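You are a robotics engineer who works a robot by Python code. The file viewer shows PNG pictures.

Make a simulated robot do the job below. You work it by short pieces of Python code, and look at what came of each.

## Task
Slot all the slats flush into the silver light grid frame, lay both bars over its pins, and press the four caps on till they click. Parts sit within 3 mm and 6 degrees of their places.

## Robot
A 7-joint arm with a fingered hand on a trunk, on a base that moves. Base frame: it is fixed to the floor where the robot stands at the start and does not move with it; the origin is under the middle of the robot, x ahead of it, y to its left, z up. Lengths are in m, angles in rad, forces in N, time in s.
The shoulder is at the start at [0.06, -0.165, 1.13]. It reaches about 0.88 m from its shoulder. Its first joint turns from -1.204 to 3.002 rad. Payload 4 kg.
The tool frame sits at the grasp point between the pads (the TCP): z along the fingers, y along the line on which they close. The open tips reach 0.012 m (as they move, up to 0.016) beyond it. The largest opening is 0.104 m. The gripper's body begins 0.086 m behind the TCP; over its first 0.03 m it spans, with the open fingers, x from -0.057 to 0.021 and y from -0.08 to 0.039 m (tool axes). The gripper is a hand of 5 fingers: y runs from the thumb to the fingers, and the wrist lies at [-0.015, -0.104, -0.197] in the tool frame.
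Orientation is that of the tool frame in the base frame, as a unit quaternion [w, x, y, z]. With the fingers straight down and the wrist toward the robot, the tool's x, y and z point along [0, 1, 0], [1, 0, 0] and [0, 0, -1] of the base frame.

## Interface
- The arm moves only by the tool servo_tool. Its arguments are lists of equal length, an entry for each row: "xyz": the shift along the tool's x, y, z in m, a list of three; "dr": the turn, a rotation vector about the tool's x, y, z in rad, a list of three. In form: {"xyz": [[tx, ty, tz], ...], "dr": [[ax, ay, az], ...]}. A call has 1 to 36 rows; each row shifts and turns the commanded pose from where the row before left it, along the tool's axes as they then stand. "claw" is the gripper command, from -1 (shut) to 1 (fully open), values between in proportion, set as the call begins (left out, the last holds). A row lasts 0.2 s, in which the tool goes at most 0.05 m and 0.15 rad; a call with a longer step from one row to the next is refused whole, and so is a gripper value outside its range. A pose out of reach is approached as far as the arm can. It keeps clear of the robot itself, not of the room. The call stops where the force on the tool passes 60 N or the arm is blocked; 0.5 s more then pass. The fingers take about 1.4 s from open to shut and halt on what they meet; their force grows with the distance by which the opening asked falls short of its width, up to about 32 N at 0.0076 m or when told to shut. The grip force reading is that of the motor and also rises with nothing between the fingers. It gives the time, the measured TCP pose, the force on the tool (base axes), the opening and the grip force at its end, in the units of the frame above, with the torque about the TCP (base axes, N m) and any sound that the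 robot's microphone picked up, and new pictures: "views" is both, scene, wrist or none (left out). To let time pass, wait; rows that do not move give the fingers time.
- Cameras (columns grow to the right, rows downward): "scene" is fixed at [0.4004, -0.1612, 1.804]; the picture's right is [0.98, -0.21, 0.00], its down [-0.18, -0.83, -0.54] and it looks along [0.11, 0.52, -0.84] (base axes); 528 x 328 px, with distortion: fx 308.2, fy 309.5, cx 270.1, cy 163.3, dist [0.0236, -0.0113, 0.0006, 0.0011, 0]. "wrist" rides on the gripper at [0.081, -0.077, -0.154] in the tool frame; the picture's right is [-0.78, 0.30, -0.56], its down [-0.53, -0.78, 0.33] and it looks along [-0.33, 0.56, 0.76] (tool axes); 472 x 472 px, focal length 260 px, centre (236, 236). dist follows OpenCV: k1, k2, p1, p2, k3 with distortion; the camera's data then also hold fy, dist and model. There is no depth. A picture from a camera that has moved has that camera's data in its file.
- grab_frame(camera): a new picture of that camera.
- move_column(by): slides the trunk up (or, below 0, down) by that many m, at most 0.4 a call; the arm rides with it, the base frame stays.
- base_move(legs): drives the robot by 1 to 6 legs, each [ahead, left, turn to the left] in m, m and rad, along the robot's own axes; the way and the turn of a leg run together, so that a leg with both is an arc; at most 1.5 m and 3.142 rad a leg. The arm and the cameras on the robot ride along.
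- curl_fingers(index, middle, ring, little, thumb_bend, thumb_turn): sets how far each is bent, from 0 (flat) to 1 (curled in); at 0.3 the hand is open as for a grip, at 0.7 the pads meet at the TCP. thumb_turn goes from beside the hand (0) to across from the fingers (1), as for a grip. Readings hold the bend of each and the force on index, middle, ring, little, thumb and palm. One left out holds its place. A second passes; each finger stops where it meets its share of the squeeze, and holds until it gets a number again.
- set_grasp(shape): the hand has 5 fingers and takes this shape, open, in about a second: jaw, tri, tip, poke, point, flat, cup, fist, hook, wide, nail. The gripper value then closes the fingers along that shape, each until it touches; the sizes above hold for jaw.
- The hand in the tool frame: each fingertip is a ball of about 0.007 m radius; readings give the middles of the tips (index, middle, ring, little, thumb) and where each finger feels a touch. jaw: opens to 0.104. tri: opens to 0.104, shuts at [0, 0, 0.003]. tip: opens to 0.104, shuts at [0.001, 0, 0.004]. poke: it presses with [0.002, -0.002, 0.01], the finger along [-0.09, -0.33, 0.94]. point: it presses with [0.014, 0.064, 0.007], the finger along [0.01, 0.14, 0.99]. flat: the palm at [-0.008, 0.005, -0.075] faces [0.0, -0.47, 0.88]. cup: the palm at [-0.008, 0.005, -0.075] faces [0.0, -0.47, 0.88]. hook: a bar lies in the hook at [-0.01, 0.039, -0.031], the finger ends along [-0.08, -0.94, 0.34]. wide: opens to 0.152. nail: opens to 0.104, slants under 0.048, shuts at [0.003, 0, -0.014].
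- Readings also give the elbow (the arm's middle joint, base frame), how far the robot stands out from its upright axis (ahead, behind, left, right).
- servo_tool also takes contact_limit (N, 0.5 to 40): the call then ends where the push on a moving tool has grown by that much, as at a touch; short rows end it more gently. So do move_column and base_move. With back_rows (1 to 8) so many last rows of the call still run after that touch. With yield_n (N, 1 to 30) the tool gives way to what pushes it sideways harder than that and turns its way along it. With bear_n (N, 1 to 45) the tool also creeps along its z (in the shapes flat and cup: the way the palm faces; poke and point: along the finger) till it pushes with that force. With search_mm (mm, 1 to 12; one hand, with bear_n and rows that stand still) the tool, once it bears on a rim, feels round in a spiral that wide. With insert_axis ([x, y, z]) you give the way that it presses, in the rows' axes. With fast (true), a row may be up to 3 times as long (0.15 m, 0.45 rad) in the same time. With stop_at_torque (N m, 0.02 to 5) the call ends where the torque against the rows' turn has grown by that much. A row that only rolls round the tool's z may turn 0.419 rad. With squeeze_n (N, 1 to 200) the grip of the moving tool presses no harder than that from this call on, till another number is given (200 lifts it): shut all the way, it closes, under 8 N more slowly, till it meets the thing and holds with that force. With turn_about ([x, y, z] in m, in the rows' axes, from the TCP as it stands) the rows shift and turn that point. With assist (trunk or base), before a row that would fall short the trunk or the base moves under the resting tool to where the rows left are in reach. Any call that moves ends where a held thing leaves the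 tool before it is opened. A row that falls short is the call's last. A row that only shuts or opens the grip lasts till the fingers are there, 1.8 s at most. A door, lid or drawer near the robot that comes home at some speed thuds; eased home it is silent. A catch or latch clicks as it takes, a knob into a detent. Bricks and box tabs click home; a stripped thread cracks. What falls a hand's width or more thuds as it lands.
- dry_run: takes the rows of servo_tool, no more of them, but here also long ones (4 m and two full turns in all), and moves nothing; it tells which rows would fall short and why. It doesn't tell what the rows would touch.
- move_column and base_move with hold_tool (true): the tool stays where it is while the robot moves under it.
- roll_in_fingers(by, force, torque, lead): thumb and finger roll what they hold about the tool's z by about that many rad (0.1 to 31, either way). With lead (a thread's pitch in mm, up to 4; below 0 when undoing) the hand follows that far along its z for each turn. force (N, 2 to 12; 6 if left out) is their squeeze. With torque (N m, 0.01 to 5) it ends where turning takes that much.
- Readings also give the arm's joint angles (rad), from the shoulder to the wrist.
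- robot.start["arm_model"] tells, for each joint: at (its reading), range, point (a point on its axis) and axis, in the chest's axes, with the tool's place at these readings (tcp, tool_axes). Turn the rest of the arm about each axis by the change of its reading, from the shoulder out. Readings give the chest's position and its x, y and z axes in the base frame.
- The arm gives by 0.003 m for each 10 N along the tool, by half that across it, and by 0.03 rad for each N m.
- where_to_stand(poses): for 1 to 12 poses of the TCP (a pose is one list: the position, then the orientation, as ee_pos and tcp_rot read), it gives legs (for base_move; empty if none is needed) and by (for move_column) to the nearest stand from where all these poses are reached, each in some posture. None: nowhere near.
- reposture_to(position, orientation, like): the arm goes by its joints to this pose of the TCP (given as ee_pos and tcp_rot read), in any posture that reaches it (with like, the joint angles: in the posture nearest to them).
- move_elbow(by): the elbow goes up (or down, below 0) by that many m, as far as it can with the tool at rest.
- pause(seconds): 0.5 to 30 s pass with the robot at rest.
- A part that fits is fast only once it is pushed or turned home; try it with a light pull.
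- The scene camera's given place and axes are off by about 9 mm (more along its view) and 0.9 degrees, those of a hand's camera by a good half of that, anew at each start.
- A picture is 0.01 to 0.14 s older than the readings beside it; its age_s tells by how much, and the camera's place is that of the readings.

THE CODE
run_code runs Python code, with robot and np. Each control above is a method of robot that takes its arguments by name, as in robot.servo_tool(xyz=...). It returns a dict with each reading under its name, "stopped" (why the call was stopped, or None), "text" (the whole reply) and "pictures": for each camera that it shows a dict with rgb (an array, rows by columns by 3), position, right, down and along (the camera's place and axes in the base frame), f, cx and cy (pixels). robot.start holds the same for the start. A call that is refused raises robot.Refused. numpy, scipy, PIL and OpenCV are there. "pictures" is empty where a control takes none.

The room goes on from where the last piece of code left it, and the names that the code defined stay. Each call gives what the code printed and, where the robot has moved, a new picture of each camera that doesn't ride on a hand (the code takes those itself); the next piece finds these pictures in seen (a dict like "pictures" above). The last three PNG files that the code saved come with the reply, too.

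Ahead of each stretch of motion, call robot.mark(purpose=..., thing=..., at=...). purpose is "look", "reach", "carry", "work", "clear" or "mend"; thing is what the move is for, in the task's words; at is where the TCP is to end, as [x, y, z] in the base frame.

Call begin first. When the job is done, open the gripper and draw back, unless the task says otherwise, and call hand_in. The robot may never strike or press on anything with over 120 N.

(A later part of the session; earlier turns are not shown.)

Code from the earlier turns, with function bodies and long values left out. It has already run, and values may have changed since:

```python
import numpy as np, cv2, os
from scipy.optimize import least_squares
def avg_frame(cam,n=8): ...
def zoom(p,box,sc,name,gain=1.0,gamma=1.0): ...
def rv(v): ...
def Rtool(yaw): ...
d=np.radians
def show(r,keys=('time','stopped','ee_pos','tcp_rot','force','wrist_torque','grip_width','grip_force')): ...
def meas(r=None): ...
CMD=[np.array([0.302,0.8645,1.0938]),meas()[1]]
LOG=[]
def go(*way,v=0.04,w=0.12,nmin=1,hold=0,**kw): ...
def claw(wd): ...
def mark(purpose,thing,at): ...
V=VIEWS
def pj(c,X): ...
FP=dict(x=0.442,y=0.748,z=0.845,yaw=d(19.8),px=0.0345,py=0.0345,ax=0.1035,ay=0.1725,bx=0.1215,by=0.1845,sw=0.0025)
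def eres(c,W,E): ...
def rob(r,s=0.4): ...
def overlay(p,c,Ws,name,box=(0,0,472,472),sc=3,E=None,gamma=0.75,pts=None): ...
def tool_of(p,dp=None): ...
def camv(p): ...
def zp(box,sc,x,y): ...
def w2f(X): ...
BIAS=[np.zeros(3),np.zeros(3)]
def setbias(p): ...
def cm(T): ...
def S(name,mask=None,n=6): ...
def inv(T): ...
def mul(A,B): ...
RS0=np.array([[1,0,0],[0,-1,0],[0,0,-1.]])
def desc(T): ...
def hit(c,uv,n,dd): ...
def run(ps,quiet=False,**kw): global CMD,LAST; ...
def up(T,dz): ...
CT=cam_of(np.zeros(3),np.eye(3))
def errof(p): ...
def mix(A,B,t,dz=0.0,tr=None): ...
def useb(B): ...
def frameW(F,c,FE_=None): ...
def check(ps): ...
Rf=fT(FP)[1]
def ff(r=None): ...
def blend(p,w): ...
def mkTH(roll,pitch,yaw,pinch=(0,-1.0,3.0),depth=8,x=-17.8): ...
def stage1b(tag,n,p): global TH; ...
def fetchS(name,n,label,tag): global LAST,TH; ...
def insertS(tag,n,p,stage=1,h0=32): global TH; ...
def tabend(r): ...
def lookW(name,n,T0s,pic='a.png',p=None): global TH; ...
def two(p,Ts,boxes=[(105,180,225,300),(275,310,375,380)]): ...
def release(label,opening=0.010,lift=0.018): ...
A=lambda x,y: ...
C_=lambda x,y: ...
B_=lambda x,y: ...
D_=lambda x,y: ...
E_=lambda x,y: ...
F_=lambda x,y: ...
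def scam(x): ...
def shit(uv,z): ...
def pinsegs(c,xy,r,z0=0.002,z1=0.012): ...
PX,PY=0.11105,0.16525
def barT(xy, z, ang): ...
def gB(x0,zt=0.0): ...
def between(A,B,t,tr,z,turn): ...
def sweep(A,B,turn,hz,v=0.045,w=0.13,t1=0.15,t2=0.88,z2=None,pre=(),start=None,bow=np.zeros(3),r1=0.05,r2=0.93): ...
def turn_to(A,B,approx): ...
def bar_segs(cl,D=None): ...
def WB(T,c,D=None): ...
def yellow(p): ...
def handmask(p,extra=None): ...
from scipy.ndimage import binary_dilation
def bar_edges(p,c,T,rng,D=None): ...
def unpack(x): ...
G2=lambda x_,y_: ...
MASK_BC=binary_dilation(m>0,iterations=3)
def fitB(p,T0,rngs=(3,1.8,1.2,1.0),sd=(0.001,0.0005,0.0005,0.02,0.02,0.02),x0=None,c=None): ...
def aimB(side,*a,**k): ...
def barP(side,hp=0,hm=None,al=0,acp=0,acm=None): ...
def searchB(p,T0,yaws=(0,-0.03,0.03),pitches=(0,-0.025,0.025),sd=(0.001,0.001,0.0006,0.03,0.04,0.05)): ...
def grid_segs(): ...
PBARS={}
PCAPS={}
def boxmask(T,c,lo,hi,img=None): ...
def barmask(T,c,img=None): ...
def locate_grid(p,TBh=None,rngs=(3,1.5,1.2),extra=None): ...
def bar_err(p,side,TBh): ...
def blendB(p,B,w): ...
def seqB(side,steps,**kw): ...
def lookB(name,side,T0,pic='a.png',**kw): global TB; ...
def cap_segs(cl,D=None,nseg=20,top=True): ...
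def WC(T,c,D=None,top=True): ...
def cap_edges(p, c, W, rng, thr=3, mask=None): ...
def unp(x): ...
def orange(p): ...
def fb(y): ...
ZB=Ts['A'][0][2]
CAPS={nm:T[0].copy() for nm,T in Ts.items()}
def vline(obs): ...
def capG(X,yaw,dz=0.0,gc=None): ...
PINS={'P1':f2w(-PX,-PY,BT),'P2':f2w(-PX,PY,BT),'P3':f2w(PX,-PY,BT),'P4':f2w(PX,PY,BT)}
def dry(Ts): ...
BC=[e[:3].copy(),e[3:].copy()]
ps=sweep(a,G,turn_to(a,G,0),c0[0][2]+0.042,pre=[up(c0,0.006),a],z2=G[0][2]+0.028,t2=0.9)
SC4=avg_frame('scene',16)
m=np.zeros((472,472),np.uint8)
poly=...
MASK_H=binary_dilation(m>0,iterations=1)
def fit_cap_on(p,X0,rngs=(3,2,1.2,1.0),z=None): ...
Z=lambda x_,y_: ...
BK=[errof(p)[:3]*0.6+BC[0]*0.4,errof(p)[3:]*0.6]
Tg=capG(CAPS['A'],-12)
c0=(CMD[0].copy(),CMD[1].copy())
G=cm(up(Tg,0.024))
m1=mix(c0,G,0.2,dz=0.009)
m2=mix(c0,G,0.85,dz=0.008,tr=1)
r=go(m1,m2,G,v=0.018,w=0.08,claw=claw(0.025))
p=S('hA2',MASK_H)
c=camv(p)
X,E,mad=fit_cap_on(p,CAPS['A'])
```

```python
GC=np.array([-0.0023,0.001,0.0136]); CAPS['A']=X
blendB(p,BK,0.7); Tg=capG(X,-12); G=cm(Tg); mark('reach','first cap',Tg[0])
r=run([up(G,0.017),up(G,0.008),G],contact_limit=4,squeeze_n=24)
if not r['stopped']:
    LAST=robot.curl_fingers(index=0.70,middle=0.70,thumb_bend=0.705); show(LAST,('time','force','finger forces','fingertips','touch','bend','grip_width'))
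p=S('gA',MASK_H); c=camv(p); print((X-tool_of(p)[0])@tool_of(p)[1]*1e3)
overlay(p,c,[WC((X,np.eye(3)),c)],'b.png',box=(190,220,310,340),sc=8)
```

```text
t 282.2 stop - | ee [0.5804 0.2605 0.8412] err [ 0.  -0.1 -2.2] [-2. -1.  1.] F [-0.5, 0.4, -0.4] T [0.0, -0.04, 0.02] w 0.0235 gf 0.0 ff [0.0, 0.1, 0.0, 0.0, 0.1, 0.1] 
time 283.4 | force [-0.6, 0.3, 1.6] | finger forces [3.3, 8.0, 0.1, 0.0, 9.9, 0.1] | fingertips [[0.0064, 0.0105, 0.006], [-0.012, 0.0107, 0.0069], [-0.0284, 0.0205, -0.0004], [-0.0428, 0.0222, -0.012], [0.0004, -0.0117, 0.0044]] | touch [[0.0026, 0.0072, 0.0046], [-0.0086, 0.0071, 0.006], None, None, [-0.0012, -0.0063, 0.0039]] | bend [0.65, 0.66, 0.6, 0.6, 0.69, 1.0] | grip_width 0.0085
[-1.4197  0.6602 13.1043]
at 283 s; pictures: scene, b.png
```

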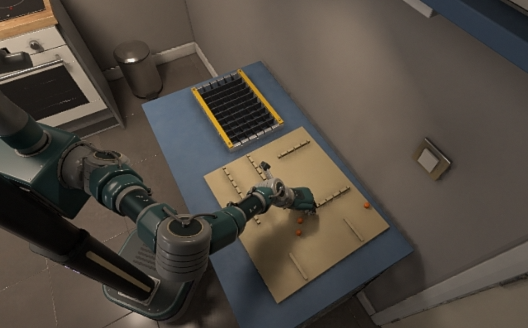

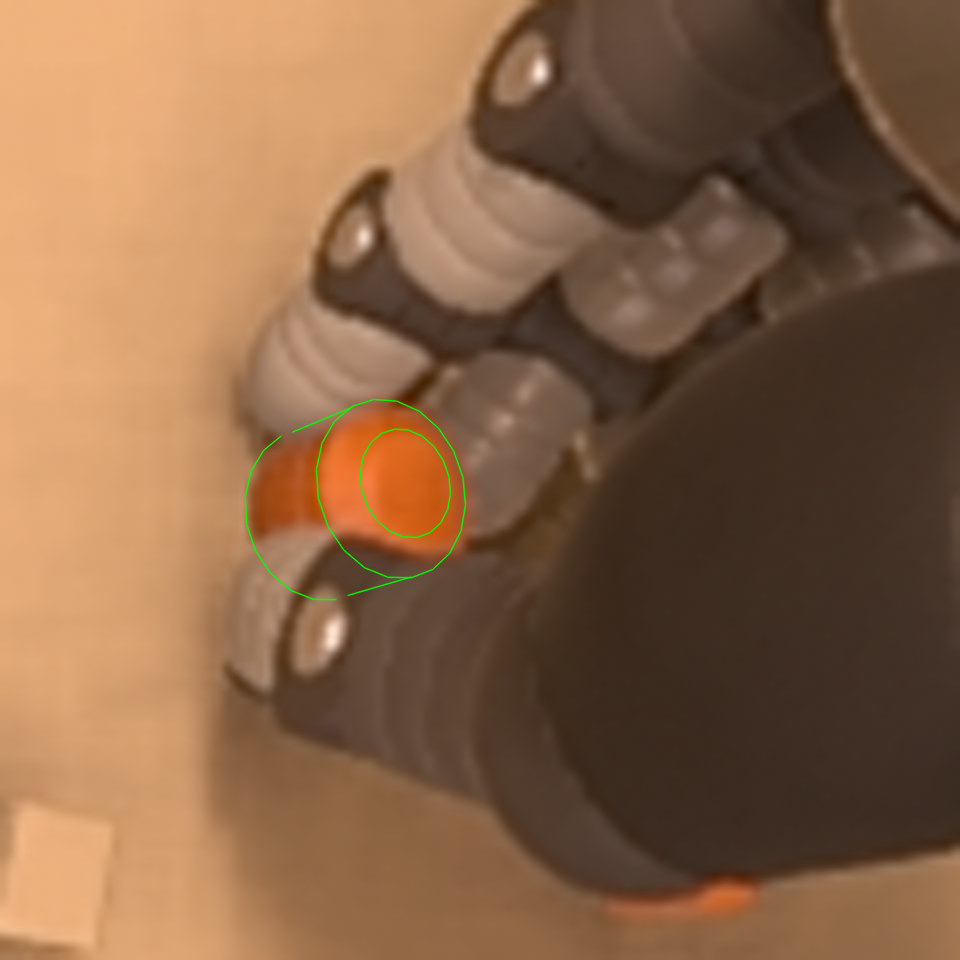

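```python
def travel(G,hz,rise=(0.006,0.016),drop=(0.016,0.006),turn=0.0,v=0.04,**kw):
    c0=(CMD[0].copy(),CMD[1].copy()); a=up(c0,rise[-1]); b=up(G,drop[0])
    ps=sweep(a,b,turn_to(a,b,turn),hz,v=v,pre=[up(c0,z) for z in rise],t1=0.14,t2=0.86,r1=0.08,r2=0.9)+[up(G,z) for z in drop[1:]]+[G]
    t=check(ps); assert t.startswith('every') and len(ps)<=36,(t,len(ps))
    return run(ps,**kw)
useb(BC); Tp=capG(PINS['P1'],0); mark('carry','first cap',Tp[0])
r=travel(cm(up(Tp,0.020)),0.918,rise=(0.005,0.014,0.028),drop=(0.012,0.005),v=0.036); print(r['fingertips'],r['touch'],r['joint angles'])
p=S('c1a',MASK_H); c=camv(p)
Tc=(GC,RS0); overlay(p,c,[WC(mul(tool_of(p),Tc),c),pinsegs(c,(-PX,-PY),0.003,0.008,0.015)],'b.png',box=(180,220,300,340),sc=8)
W,use=frameW(FP,c); overlay(p,c,[W[use]],'a.png',sc=2)
```

```text
t 287.1 stop - | ee [0.3862 0.5511 0.8936] err [-0.1 -0.9 -1.4] [-5.  3. -2.] F [0.0, -0.3, -0.1] T [0.0, 0.0, -0.04] w 0.0085 gf 10.4 ff [3.6, 7.6, 0.1, 0.0, 9.5, 0.0] 
[[0.0064, 0.0105, 0.006], [-0.0125, 0.0111, 0.0061], [-0.0284, 0.0205, -0.0004], [-0.0428, 0.0222, -0.012], [-0.0014, -0.0123, 0.0035]] [[0.0031, 0.0071, 0.0063], [-0.0096, 0.0064, 0.0062], None, None, [-0.0024, -0.0079, 0.0038]] [0.813, 1.41, -0.906, 2.374, 0.785, -1.618, 1.592]
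at 287 s; pictures: scene, b.png, a.png
```

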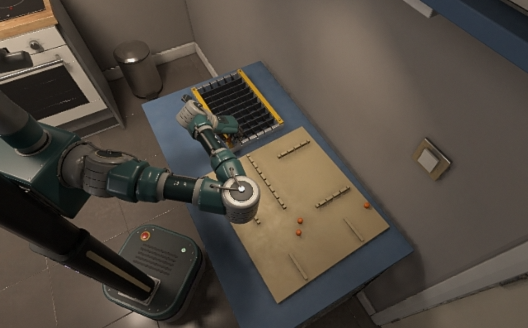

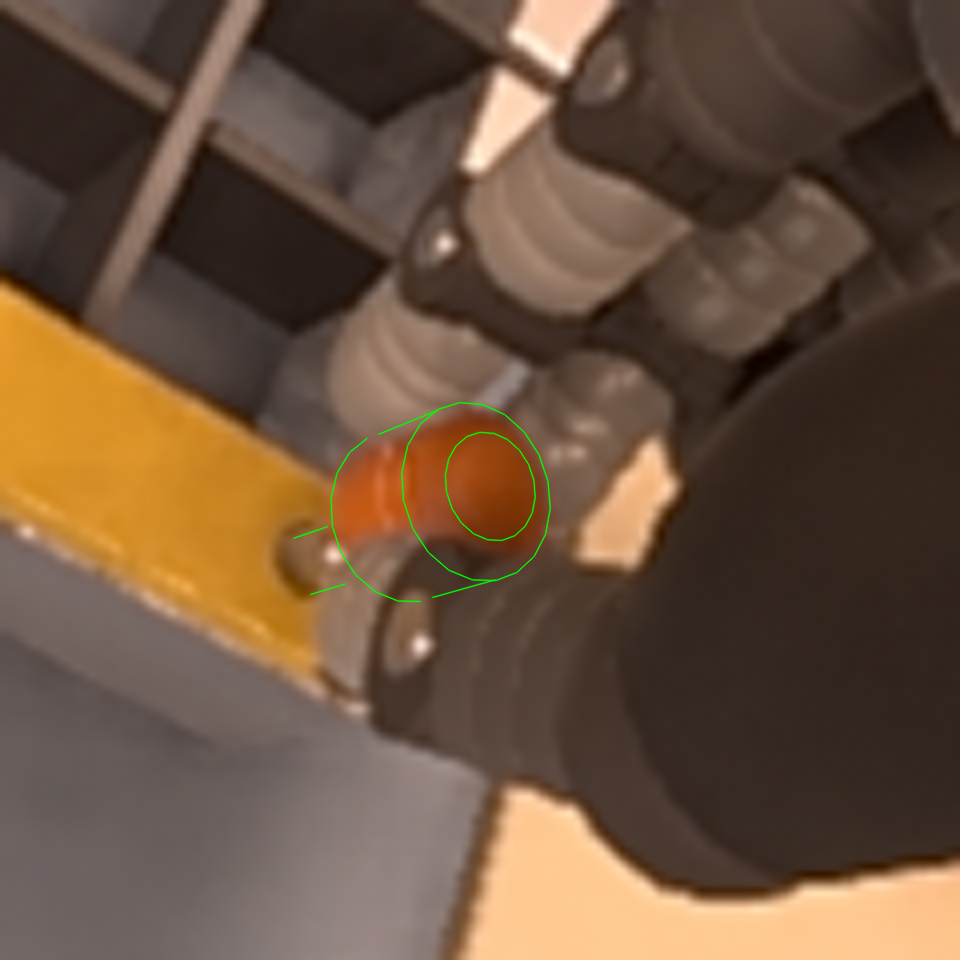

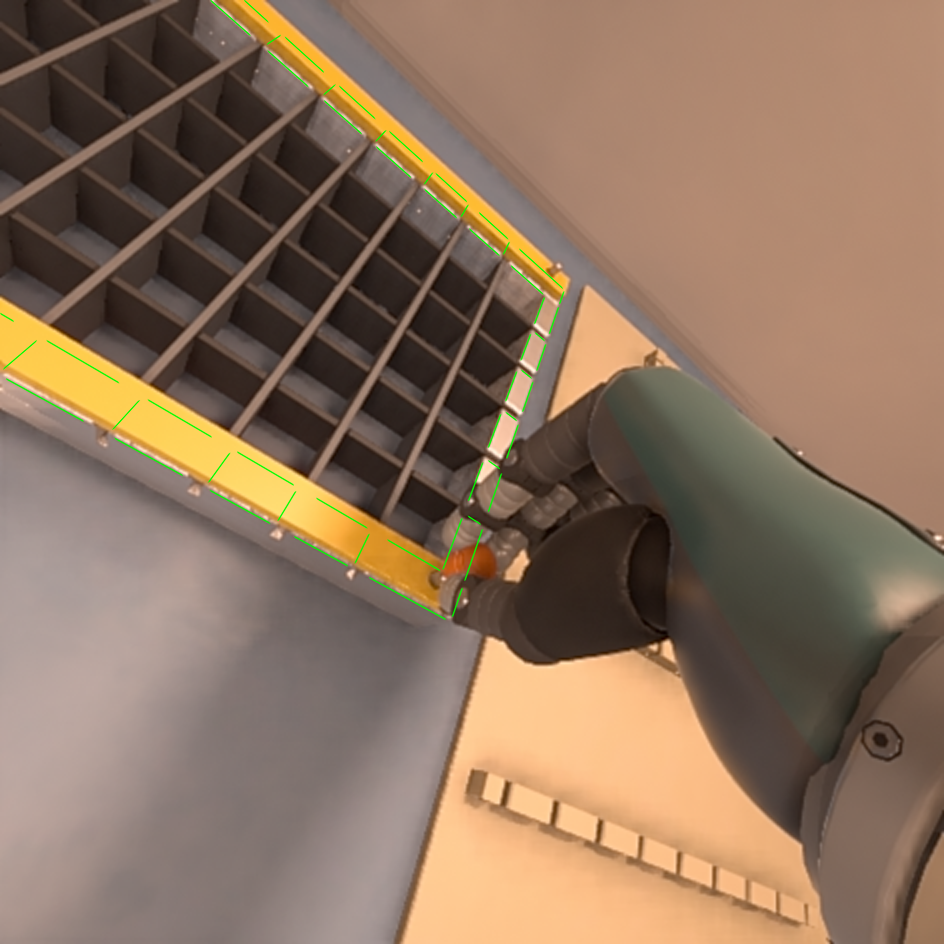

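```python
m=np.zeros((472,472),np.uint8); cv2.fillPoly(m,[np.array([(217,297),(222,288),(233,285),(246,288),(258,285),(270,270),(330,270),(330,335),(217,335)],np.int32)],1); MASK_T=m>0
def fit_cap_held(p,z0=0.0131,T0=None,rngs=(2.5,1.5,1.0,1.0),sdr=0.06):
    T0=T0 or (np.array([-0.0027,0.0008,z0]),RS0); pv=np.array([0,0,0.008]); x=np.zeros(5)
    mk=lambda x:(T0[0]+T0[1]@(x[:3]+pv-rv([x[3],x[4],0])@pv),T0[1]@rv([x[3],x[4],0]))
    q=dict(p); r_=p['rgb']; 
    for rng in rngs:
        W=WC(mk(x),CT,top=False); E=cap_edges(p,CT,W,rng,thr=4,mask=MASK_T)
        s=least_squares(lambda x:np.r_[rob(eres(CT,WC(mk(x),CT,top=False),E),rng/3)/0.3,x/[0.0015,0.0015,0.0004,sdr,sdr]],x,x_scale=1e-3); x=s.x
    T=mk(x); print('  cap',desc(T),len(E),'mad %.2f'%np.median(abs(eres(CT,WC(T,CT,top=False),E))),np.round(np.sqrt(np.diag(np.linalg.inv(s.jac.T@s.jac)))*1e3,2)); return T,E
def cap_err(p,pin,Tc):
    T=mul(tool_of(p),Tc); e=Rf.T@(T[0]-PINS[pin])*1e3; t=Rf.T@T[1][:,2]*1e3; print('  CAP underside x %.2f y %.2f height over bar %.2f | lean x %.0f y %.0f'%(*e,*t[:2])); return e
def barW(c): return np.concatenate([WB(T,c)[:2] for T in PBARS.values()])
TC,E=fit_cap_held(p); p['TC']=TC; p['mask']=MASK_BC|MASK_T
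capm=boxmask(TC,CT,(-0.011,-0.011,-0.002),(0.011,0.011,0.016))>0
print(locate_grid(p,extra=capm)); setbias(p); cap_err(p,'P1',TC); c=camv(p)
th=np.linspace(0,2*np.pi,17)
def ringW(P,r): return np.array([[P+r*np.array([np.cos(a),np.sin(a),0]),P+r*np.array([np.cos(b),np.sin(b),0]),[0,0,1]] for a,b in zip(th[:-1],th[1:])])
overlay(p,c,[WC(mul(tool_of(p),TC),c),ringW(PINS['P1'],0.0036),ringW(PINS['P1']+[0,0,0.009],0.0015),barW(c)],'b.png',box=(200,255,270,315),sc=14,E=E)
```

```text
cap pos [-2.41 -0.45 13.13] rot(roll,pitch,yaw) [ 67.5 -25.7   0. ] 21 mad 0.19 [ 0.21  0.24  0.39 23.99 14.63]
{'n': (41, 742), 'mad': (0.05, 0.21), 'dp': array([-0.9, -0.1,  0.7,  1.2, -0.2, -0.7])}
bias mm [-1.0185 -0.5963 -1.3721] mrad [-4.0409  2.7057 -3.2306]
  CAP underside x 0.26 y -0.39 height over bar 18.73 | lean x 69 y -23
at 287 s; pictures: b.png
```

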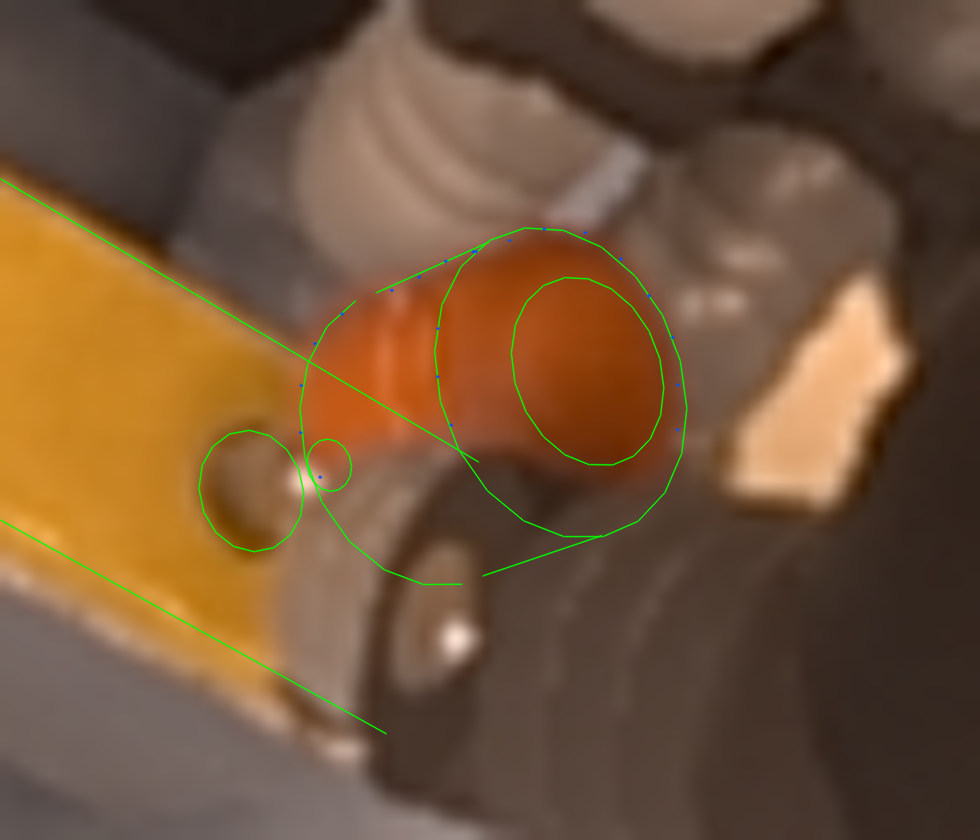

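```python
def capT(pin,yaw,dz,dx=0,dy=0): return mul((PINS[pin]+Rf@np.array([dx,dy,dz])*1e-3,Rtool(FP['yaw']+d(yaw))@RS0),inv(TC))
TC=(TC[0],RS0@rv([0.08,-0.018,0]))
e=errof(p); BIAS[0]=0.75*e[:3]+0.25*BC[0]; BIAS[1]=0.7*e[3:]+0.3*BC[1]; F0=np.array([0,-0.2,-0.1])
r=run([cm(capT('P1',0,z)) for z in(14,10.5,7.5,5,2.5,0.5)],contact_limit=5); print(ff(),r['touch']); print(r['text'][:260])
def lookC(name,pin,refit=True):
    global TC
    p=S(name,MASK_BC|MASK_T); Tc,E=fit_cap_held(p,T0=TC,sdr=0.04); p['TC']=Tc
    print(' ',locate_grid(p,extra=boxmask(Tc,CT,(-0.011,-0.011,-0.002),(0.011,0.011,0.016))>0)); p['ce']=cap_err(p,pin,Tc); c=camv(p); print('  err',np.round(errof(p)*1e3,1))
    overlay(p,c,[WC(mul(tool_of(p),Tc),c),barW(c)],'b.png',box=(190,245,280,325),sc=11,E=E); return p
p=lookC('c1b','P1')
```

```text
t 289.1 stop stopped in row 6: the force on the tool changed by as much as was aske | ee [0.3856 0.5527 0.8766] err [ 0.3  0.5 -0.9] [-3.  1.  8.] F [-1.8, 0.5, 1.6] T [0.0, -0.02, 0.0] w 0.0082 gf 11.3 ff [4.2, 7.2, 0.0, 0.0, 10.3, 0.0] 
[-1.5  1.3  1.7] [[0.003, 0.0072, 0.0051], [-0.0085, 0.0068, 0.0057], None, None, [-0.0025, -0.0067, 0.0047]]
time: 289.1
ee_pos: [0.3856, 0.5527, 0.8766]
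tcp_rot: [0.031, 0.571, 0.82, 0.028]
force: [-1.8, 0.5, 1.6]
wrist_torque: [0.0, -0.02, 0.0]
grip_width: 0.0082
grip_force: 11.3
shape: fingers
bend: [0.65, 0.65, 0.6, 0.6, 0.69, 1.0]
finger forces: [4.2, 7.2, 0.0, 
  cap pos [-2.73 -0.27 13.09] rot(roll,pitch,yaw) [35.5 64.3  2.9] 19 mad 0.26 [ 0.23  0.29  0.38 26.02 17.24]
  {'n': (33, 763), 'mad': (0.1, 0.2), 'dp': array([-1.6, -0.6,  1. ,  1.5, -0.1, -1.9])}
  CAP underside x -0.11 y -0.14 height over bar 2.46 | lean x -47 y 81
  err [-1.8 -0.7 -0.3 -1.4  0.5  3.8]
at 289 s; pictures: scene, b.png
```

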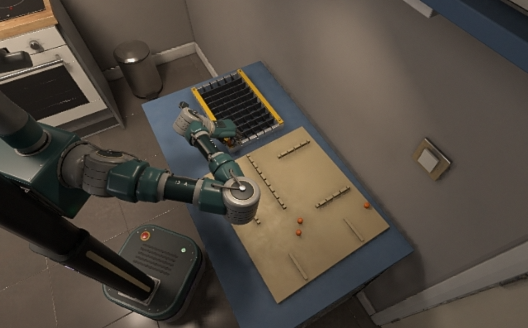

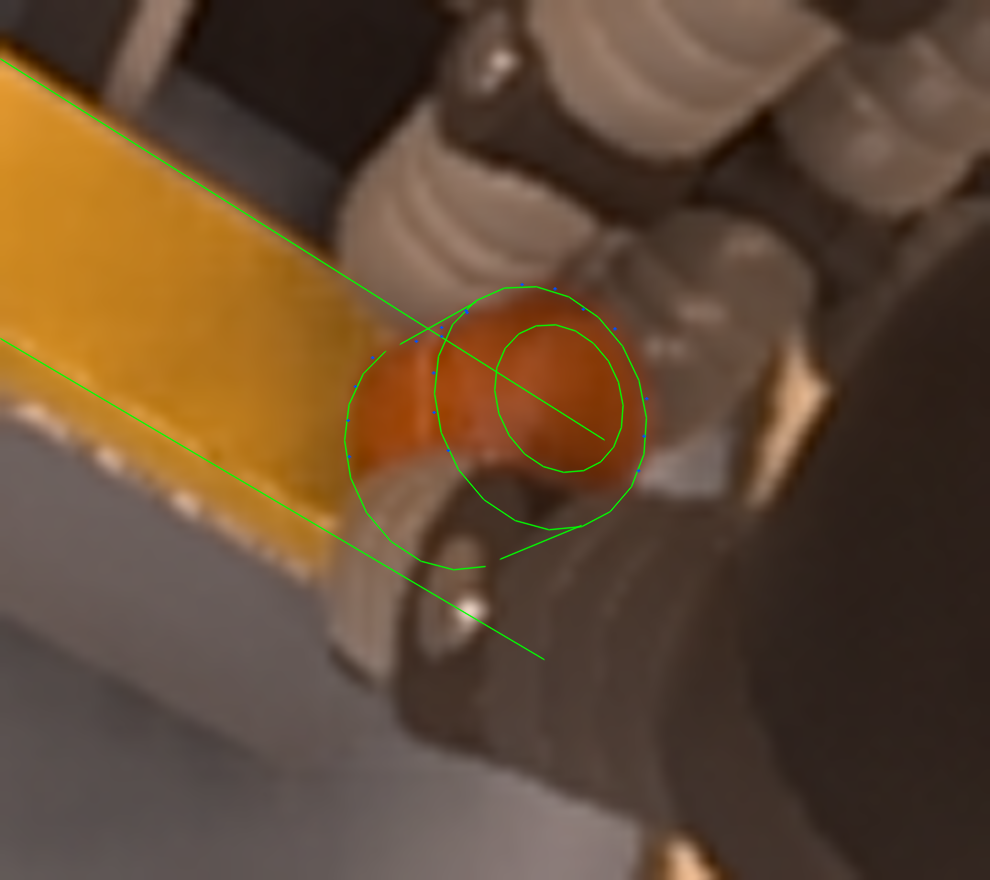

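```python
mark('work','first cap',capT('P1',0,0)[0])
def bear(N,rows=5,**kw):
    global LAST,CMD
    m0=meas()[0]; LAST=robot.servo_tool(xyz=[[0,0,0]]*rows,dr=[[0,0,0]]*rows,bear_n=N,**kw); print(LAST['text'][:700]); print('moved',(meas()[0]-m0)*1e3)
    return LAST
r=bear(15)
p=lookC('c1c','P1')
```

```text
time: 290.6
ee_pos: [0.386, 0.5524, 0.8743]
tcp_rot: [0.032, 0.572, 0.819, 0.033]
force: [-3.9, 0.9, 14.4]
mean force: [-2.6, 1.3, 11.08]
wrist_torque: [-0.11, -0.08, 0.02]
grip_width: 0.0074
grip_force: 17.7
shape: fingers
bend: [0.67, 0.67, 0.6, 0.6, 0.7, 1.0]
finger forces: [5.0, 16.2, 0.1, 0.0, 15.0, 0.0]
fingertips: [[0.0073, 0.0085, 0.005], [-0.012, 0.01, 0.0051], [-0.0284, 0.0205, -0.0004], [-0.0428, 0.0222, -0.012], [-0.0014, -0.0123, 0.0035]]
touch: [[0.0027, 0.0061, 0.0053], [-0.008, 0.007, 0.0085], -, -, [-0.0019, -0.0078, 0.0044]]
joint angles: [0.747, 1.389, -0.96, 2.405, 0.597, -1.616, 1.651]
elbow: [0.3916, 0.2033, 1.0784]
joints allow a turn about the tool's z of: [1.222, -4.
moved [ 0.4 -0.3 -2.3]
  cap pos [-3.31 -0.19 13.05] rot(roll,pitch,yaw) [72.8 -7.1  0.4] 17 mad 0.18 [ 0.24  0.29  0.38 34.43 23.59]
  {'n': (32, 784), 'mad': (0.09, 0.21), 'dp': array([-1. , -1. ,  0.1, -0.1, -0.5, -1.3])}
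  CAP underside x 0.67 y -0.66 height over bar -0.42 | lean x -18 y 8
  err [-1.3 -0.4 -3.2  3.3 -6.2  4. ]
at 291 s; pictures: scene, b.png
```

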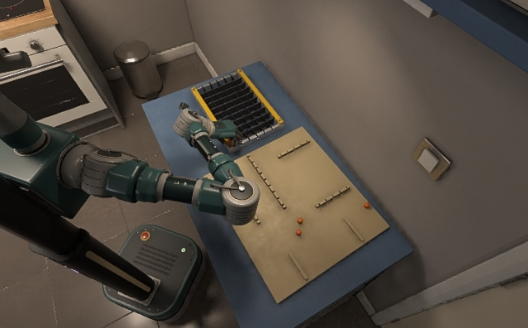

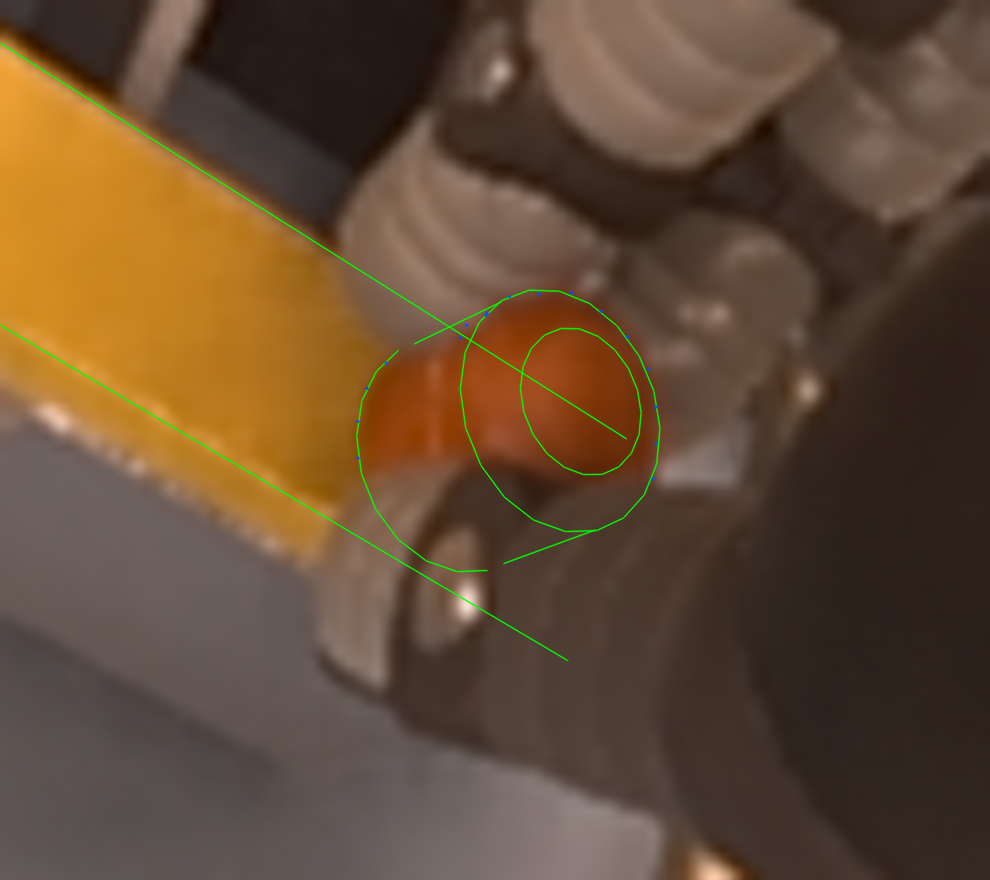

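```python
print(r['text'][690:]); print([k for k in r.keys()])
def cap_on_pin(p,pin,h0=(0,1.5,3),mask=None,pic='b.png'):
    """height of a cap that stands upright on its pin"""
    c=camv(p); best=None; mk=lambda x:(PINS[pin]+Rf@x[:3],Rf@rv([x[3],x[4],0]))
    for h in h0:
        x=np.array([0,0,h*1e-3,0,0])
        for rng in(2,1.3,1.0):
            E=cap_edges(p,c,WC(mk(x),c,top=False),rng,thr=4,mask=MASK_T if mask is None else mask)
            s=least_squares(lambda x:np.r_[rob(eres(c,WC(mk(x),c,top=False),E),rng/3)/0.3,x/[0.00025,0.00025,0.005,0.015,0.015]],x,x_scale=1e-3); x=s.x
        sc=(abs(eres(c,WC(mk(x),c,top=False),E))<0.35).sum()
        if best is None or sc>best[0]: best=(sc,x,E,np.sqrt(np.diag(np.linalg.inv(s.jac.T@s.jac)))[2])
    sc,x,E,sdz=best; print('  on pin',pin,np.round(x*1e3,2),'inliers',sc,len(E),'sd %.2f'%(sdz*1e3))
    if pic:
        q=pj(c,mk(x)[0]+[0,0,0.007])[0]; b=(int(np.clip(q[0]-40,0,392)),int(np.clip(q[1]-35,0,402))); overlay(p,c,[WC(mk(x),c)],pic,box=(b[0],b[1],b[0]+80,b[1]+70),sc=11,E=E)
    return x
cap_on_pin(V['c1b'],'P1',pic='a.png'); cap_on_pin(V['c1c'],'P1')
```

```text
1.222, -4.538]
trunk travel left (down, up): [-0.622, 0.288]
robot x, y, heading: [-0.0973, 0.3527, 1.037]
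stands out: [0.456, 0.24, 0.24, 0.569]
chest position: [-0.0948, 0.3519, 1.1277]
chest axes: [[0.5108, 0.8597, 0.0001], [-0.8597, 0.5108, 0.0018], [0.0015, -0.001, 1.0]]
heard: snap
['stopped', 'text', 'time', 'ee_pos', 'tcp_rot', 'force', 'mean force', 'wrist_torque', 'grip_width', 'grip_force', 'shape', 'bend', 'finger forces', 'fingertips', 'touch', 'joint angles', 'elbow', "joints allow a turn about the tool's z of", 'trunk travel left (down, up)', 'robot x, y, heading', 'stands out', 'chest position', 'chest axes', 'heard', 'pictures']
  on pin P1 [0.04 0.01 2.01 4.2  0.05] inliers 15 16 sd 0.34
  on pin P1 [-0.07 -0.08  0.61  6.58 -1.75] inliers 14 17 sd 0.34
at 291 s; pictures: a.png, b.png
```

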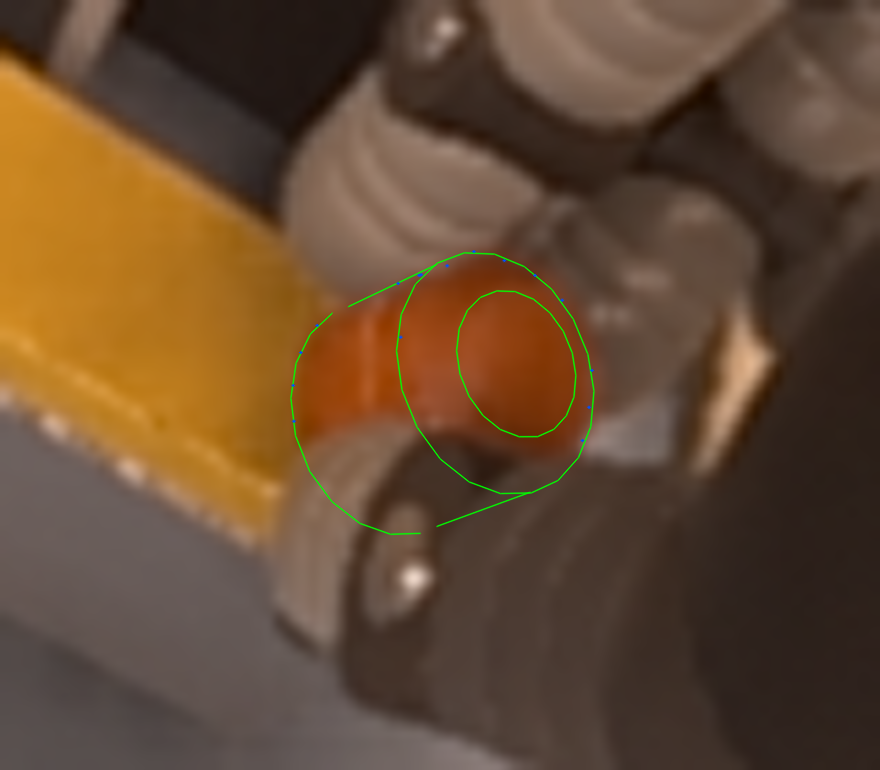

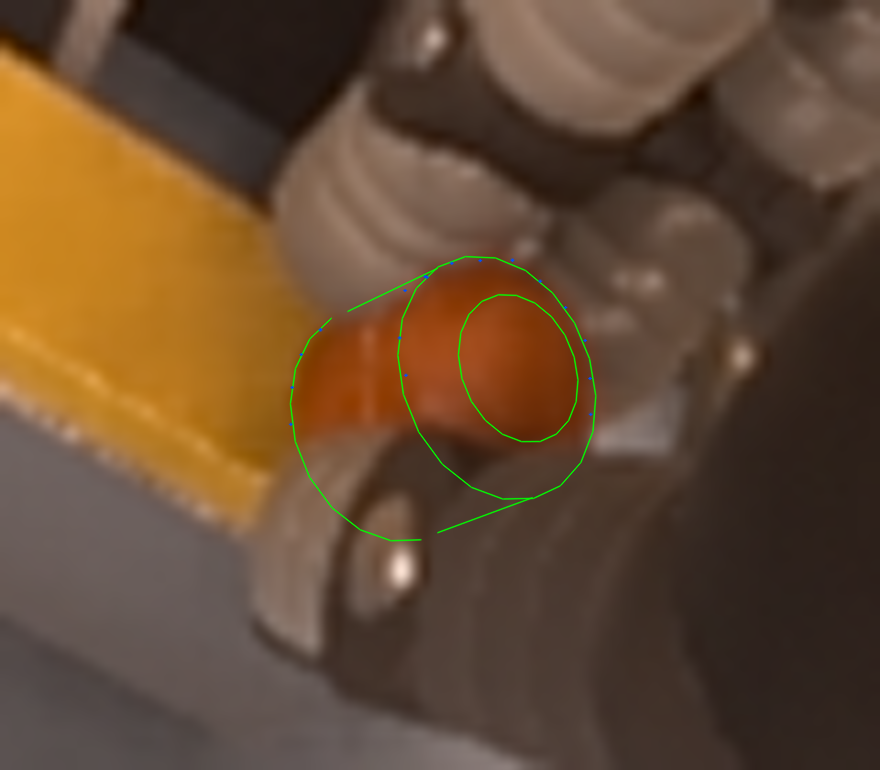

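```python
print([(l[2]['time'],l[2]['heard']) for l in LOG if l[2].get('heard')])
def rel_up(dzs,**kw):
    global LAST
    R=meas()[1]; xyz=[list(R.T@np.array([0,0,z*1e-3])) for z in dzs]; m0=meas()[0]
    LAST=robot.servo_tool(xyz=xyz,dr=[[0,0,0]]*len(dzs),**kw); print('t',LAST['time'],LAST['stopped'],'moved',np.round((meas()[0]-m0)*1e3,1),'F',LAST['force'],LAST.get('mean force'),'ff',LAST['finger forces'],LAST.get('heard')); return LAST
mark('work','first cap',meas()[0]+[0,0,0.002])
r=rel_up([2.5,2.5,1.3,0,0])
p=lookC('c1d','P1'); cap_on_pin(p,'P1')
```

```text
[]
t 291.7 None moved [-2.9 -0.9  0.6] F [-6.4, -0.7, 4.1] [-6.53, -0.88, 4.42] ff [4.2, 13.9, 0.0, 0.0, 16.7, 0.1] None
  cap pos [-3.35  0.9  13.1 ] rot(roll,pitch,yaw) [72.2 -0.1  0.6] 18 mad 0.27 [ 0.23  0.29  0.38 32.71 19.89]
  {'n': (33, 774), 'mad': (0.05, 0.21), 'dp': array([-0.4,  0.2,  0.6,  0.4, -0.2, -0.4])}
  CAP underside x -0.25 y -0.43 height over bar 0.34 | lean x -7 y 20
  err [-3.1 -0.7 -2.5 -5.3  2.6 -0.5]
  on pin P1 [-0.21 -0.18  0.76  8.21 -7.  ] inliers 15 18 sd 0.35
at 292 s; pictures: scene, b.png
```

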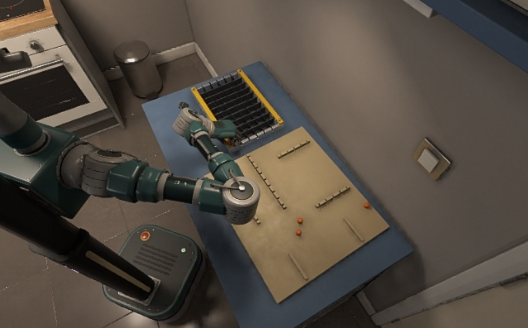

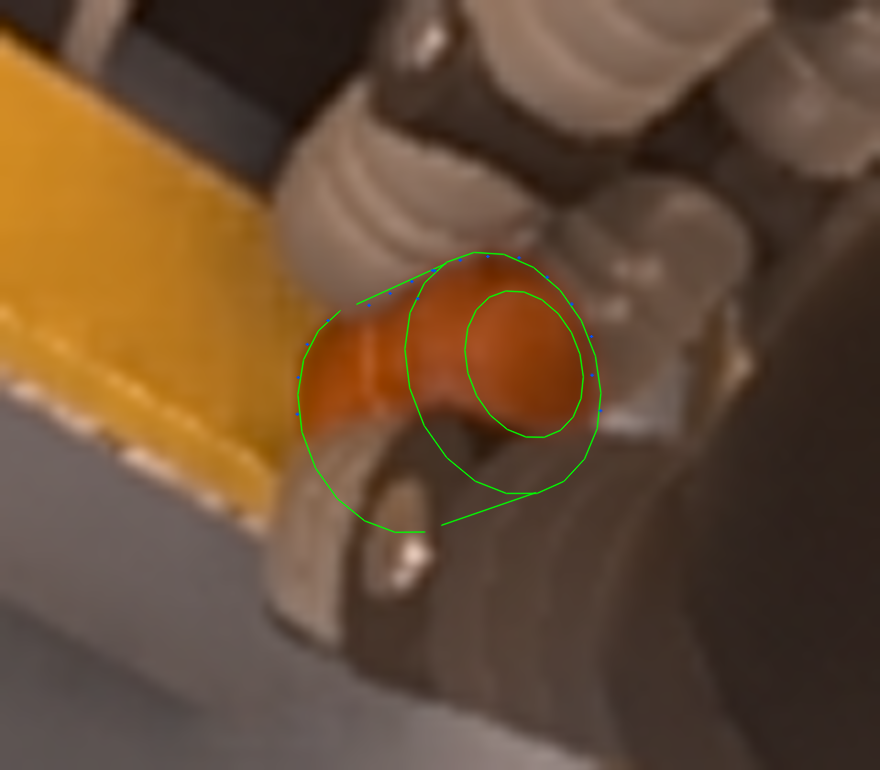

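```python
def rel(ds,**kw):
    global LAST
    R=meas()[1]; xyz=[list(R.T@np.array(v)*1e-3) for v in ds]; m0=meas()[0]
    LAST=robot.servo_tool(xyz=xyz,dr=[[0,0,0]]*len(ds),**kw); print('t',LAST['time'],LAST['stopped'],'moved',np.round((meas()[0]-m0)*1e3,1),'F',LAST['force'],LAST.get('mean force'),'ff',LAST['finger forces'],LAST.get('heard')); return LAST
r=rel([(-1.2,-0.2,2.2),(-1.0,-0.1,2.2),(0,0,0),(0,0,0)])
p=lookC('c1e','P1'); cap_on_pin(p,'P1')
```

```text
t 292.6 None moved [-0.2  0.8  1.9] F [-3.6, -0.6, -3.5] [-3.44, -0.07, -3.69] ff [4.7, 10.1, 0.0, 0.0, 14.3, 0.1] None
  cap pos [-2.83  1.53 13.15] rot(roll,pitch,yaw) [55.1 -9.9  0.1] 17 mad 0.22 [ 0.23  0.29  0.38 33.01 23.95]
  {'n': (35, 774), 'mad': (0.07, 0.21), 'dp': array([-1.2, -0.9, -0.6, -0.2,  0.3, -0.5])}
  CAP underside x -0.89 y 0.14 height over bar 1.30 | lean x -20 y 12
  err [-4.3 -1.1 -1.5 -8.3  5.6 -1.4]
  on pin P1 [-0.22 -0.23  0.44 12.9  -6.19] inliers 13 17 sd 0.34
at 293 s; pictures: scene, b.png
```

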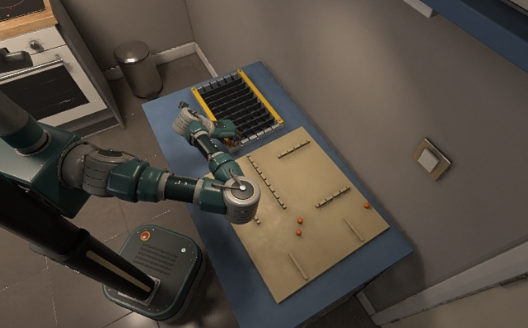

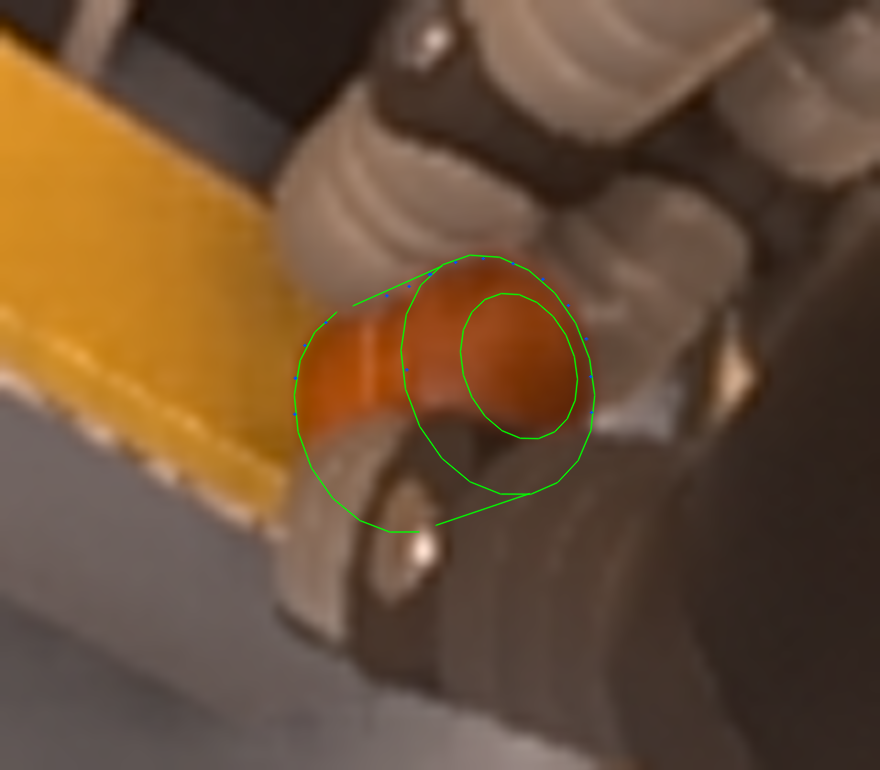

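```python
def let_go(label,B):
    global LAST,CMD
    mark('clear',label,meas()[0]+[0,0,0.02])
    LAST=robot.servo_tool(xyz=[[0,0,0]]*3,dr=[[0,0,0]]*3,claw=claw(0.025)); show(LAST,('time','force','finger forces','grip_width'))
    p=S('tmp',MASK_BC|MASK_T); print(locate_grid(p,extra=boxmask(TC,CT,(-0.012,-0.012,-0.003),(0.012,0.012,0.017))>0))
    tp,tR=tool_of(p); useb(B); CMD=[tp-B[0],rv(-B[1])@tR]; return p
BC=[(BC[0]+errof(V['c1a'])[:3]+errof(V['c1b'])[:3])/3,(BC[1]+errof(V['c1a'])[3:])/2]; print(BC)
p=let_go('first cap',BC); cap_on_pin(p,'P1',mask=np.zeros((472,472),bool)); V['c1f']=p
PCAPS['P1']=(PINS['P1']+[0,0,0.015],Rf); del CAPS['A']
TC0=(np.array([-0.0025,-0.0002,0.0146]),RS0@rv([0.07,0,0]))
def capG2(X,yaw): return mul((np.array(X),Rtool(FP['yaw']+d(yaw))@RS0),inv(TC0))
e=np.mean([errof(V[k]) for k in('hA2','gA')],0); BK=[e[:3]+[0,0,0.0],e[3:]]; print(BK)
useb(BK); Tg=capG2(CAPS['B'],-25); mark('reach','second cap',Tg[0])
r=travel(cm(up(Tg,0.024)),0.912,rise=(0.008,0.020),drop=(0.022,0.012,0.004)); print(r['joint angles'],r.get('heard'))
p=S('hB',MASK_H); c=camv(p); X,E,mad=fit_cap_on(p,CAPS['B']); print(w2f(X)*1e3,w2f(CAPS['B'])*1e3,len(E),mad, (X-tool_of(p)[0])@tool_of(p)[1]*1e3)
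overlay(p,c,[WC((X,np.eye(3)),c)],'a.png',box=(190,220,310,340),sc=7,E=E)
```

```text
[array([-0.0019, -0.0007, -0.0004]), array([-0.0025,  0.0023, -0.0021])]
time 293.7 | force [0.0, -0.6, 0.1] | finger forces [0.0, 0.0, 0.0, 0.0, 0.0, 0.1] | grip_width 0.0212
{'n': (35, 731), 'mad': (0.09, 0.22), 'dp': array([-0.7, -0.6,  0.3,  0.5, -0.6, -1.3])}
  on pin P1 [-0.15 -0.17  0.59 14.6  14.94] inliers 27 32 sd 0.32
[array([-0.0005,  0.0001, -0.0019]), array([ 0.0003,  0.0018, -0.0003])]
t 297.4 stop - | ee [0.5736 0.212  0.8685] err [-1.8 -2.1 -0.2] [ 1. -2. -1.] F [0.9, 0.3, 0.5] T [0.01, -0.02, 0.0] w 0.0252 gf 0.1 ff [0.0, 0.1, 0.1, 0.0, 0.1, 0.0] 
[0.826, 2.218, -1.517, 1.977, 0.794, -0.613, 1.588] None
[ -46.1871 -546.7619  -25.546 ] [ -45.8277 -547.2021  -25.546 ] 32 0.1 [ 0.2151 -1.9133 40.3073]
at 297 s; pictures: scene, b.png, a.png
```

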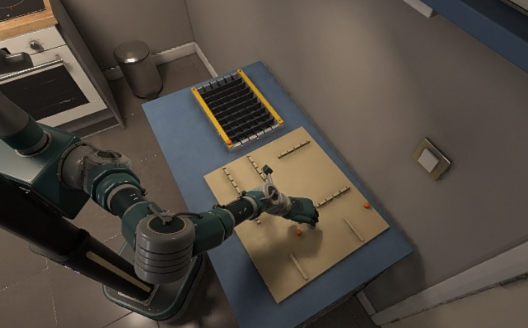

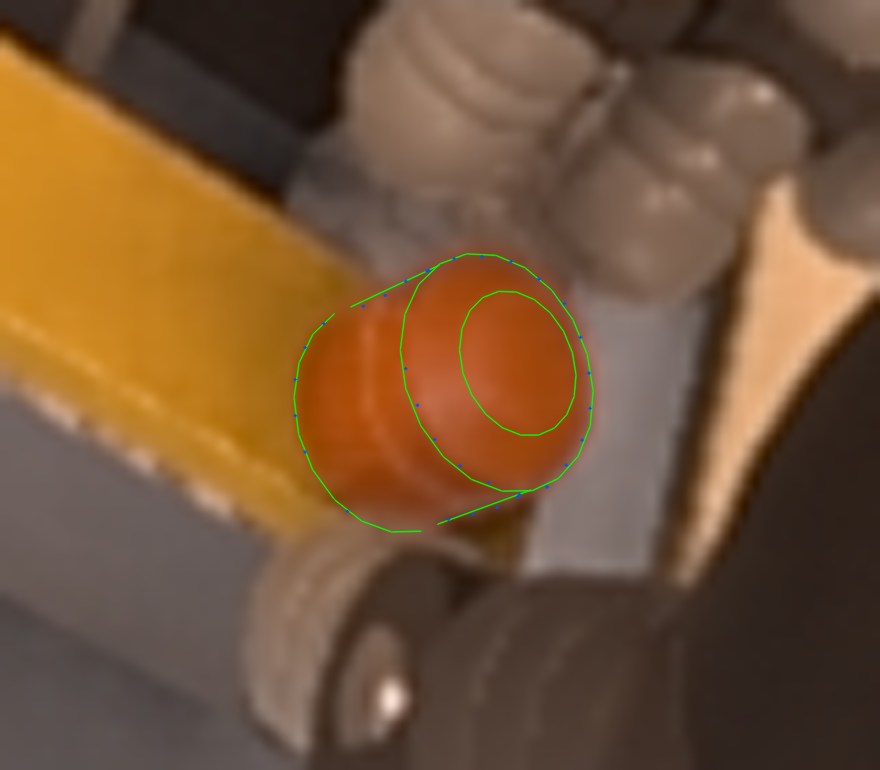

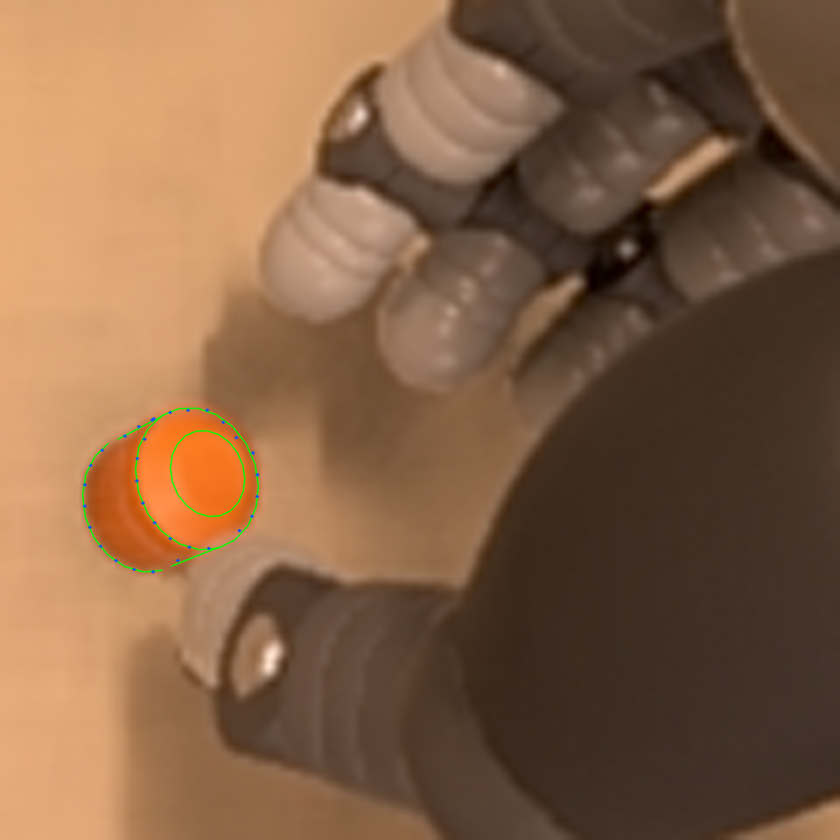

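```python
def pick_cap(nm,X,p,yaw,label,w=0.75):
    global LAST
    blendB(p,BK,w); Tg=capG2(X,yaw); G=cm(Tg); mark('reach',label,Tg[0])
    r=run([up(G,0.017),up(G,0.008),G],contact_limit=4,squeeze_n=24)
    if r['stopped']: return None
    LAST=robot.curl_fingers(index=0.695,middle=0.69,thumb_bend=0.698); show(LAST,('time','force','finger forces','fingertips','touch','bend','grip_width'))
    q=S('g'+nm,MASK_H); z0=((X-tool_of(q)[0])@tool_of(q)[1]); print('  cap in hand by the arm',z0*1e3)
    Tc,E=fit_cap_held(q,T0=(z0,TC0[1]),sdr=0.03); q['TC']=Tc
    overlay(q,CT,[WC(Tc,CT)],'a.png',box=(190,245,280,325),sc=9,E=E)
    return Tc if LAST['finger forces'][4]>5 and LAST['grip_width']>0.005 else None
def to_pin(nm,pin,yaw,label,tag,hz=0.922,turn=0.0):
    global TC
    del CAPS[nm]; useb(BC); mark('carry',label,capT(pin,yaw,0)[0])
    r=travel(cm(capT(pin,yaw,20)),hz,rise=(0.005,0.014,0.028),drop=(0.014,0.006),v=0.038,turn=turn); print(r['fingertips'],r['joint angles'],r.get('heard'))
    p=S(tag,MASK_BC|MASK_T); Tc,E=fit_cap_held(p,T0=TC,sdr=0.05); p['TC']=Tc; TC=Tc
    print(' ',locate_grid(p,extra=boxmask(Tc,CT,(-0.011,-0.011,-0.002),(0.011,0.011,0.016))>0)); setbias(p); p['ce']=cap_err(p,pin,Tc); c=camv(p)
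    overlay(p,c,[WC(mul(tool_of(p),Tc),c),ringW(PINS[pin],0.0036),barW(c)],'b.png',box=(190,245,280,325),sc=11,E=E)
    W,use=frameW(FP,c); overlay(p,c,[W[use]],'c.png',E=p['E'],sc=2); return p
TC=pick_cap('B',X,p,-25,'second cap')
if TC: p=to_pin('B','P3',0,'second cap','c2a')
```

```text
t 298.7 stop - | ee [0.5752 0.2152 0.8432] err [-0.4 -1.  -0.2] [ 1. -5. -3.] F [0.3, -0.3, -0.4] T [-0.01, -0.01, -0.01] w 0.0252 gf 0.0 ff [0.1, 0.1, 0.0, 0.0, 0.0, 0.0] 
time 299.9 | force [0.5, 0.3, 1.8] | finger forces [5.0, 7.3, 0.0, 0.0, 10.8, 0.0] | fingertips [[0.0057, 0.0094, 0.0053], [-0.0114, 0.0122, 0.0063], [-0.0287, 0.0205, -0.0005], [-0.0429, 0.0224, -0.0122], [0.0, -0.0119, 0.0041]] | touch [[0.002, 0.0056, 0.005], [-0.0094, 0.0078, 0.0056], None, None, [-0.002, -0.0079, 0.0048]] | bend [0.66, 0.65, 0.6, 0.6, 0.69, 1.0] | grip_width 0.007
  cap in hand by the arm [-3.8714  0.2568 14.8088]
  cap pos [-3.28 -1.44 14.87] rot(roll,pitch,yaw) [ 92.7 -10.4  -0.4] 15 mad 0.16 [ 0.22  0.28  0.39 24.47 14.22]
t 304.2 stop - | ee [0.5953 0.6267 0.8976] err [ 0.1 -1.4  0.5] [ 5. -1. -4.] F [1.0, 0.1, -0.1] T [-0.01, 0.0, -0.05] w 0.0064 gf 10.7 ff [4.7, 7.5, 0.0, 0.0, 10.0, 0.0] 
[[0.0056, 0.0085, 0.0047], [-0.0114, 0.0122, 0.0063], [-0.0287, 0.0205, -0.0005], [-0.0429, 0.0224, -0.0122], [-0.002, -0.0115, 0.0042]] [0.85, 1.168, -0.75, 1.648, 0.667, -1.347, 1.063] None
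  cap pos [-3.98 -1.3  14.86] rot(roll,pitch,yaw) [119.  -13.4  -0.4] 13 mad 0.13 [ 0.23  0.3   0.38 42.52 21.  ]
  {'n': (93, 439), 'mad': (0.41, 0.14), 'dp': array([-0.4, -0.4,  0.4, -0.4,  0.2, -1.2])}
bias mm [-1.1101 -1.6721  0.7436] mrad [ 3.0824 -0.6132 -6.6353]
  CAP underside x 0.58 y -1.77 height over bar 21.17 | lean x 22 y -7
at 304 s; pictures: scene, a.png, b.png, c.png
```

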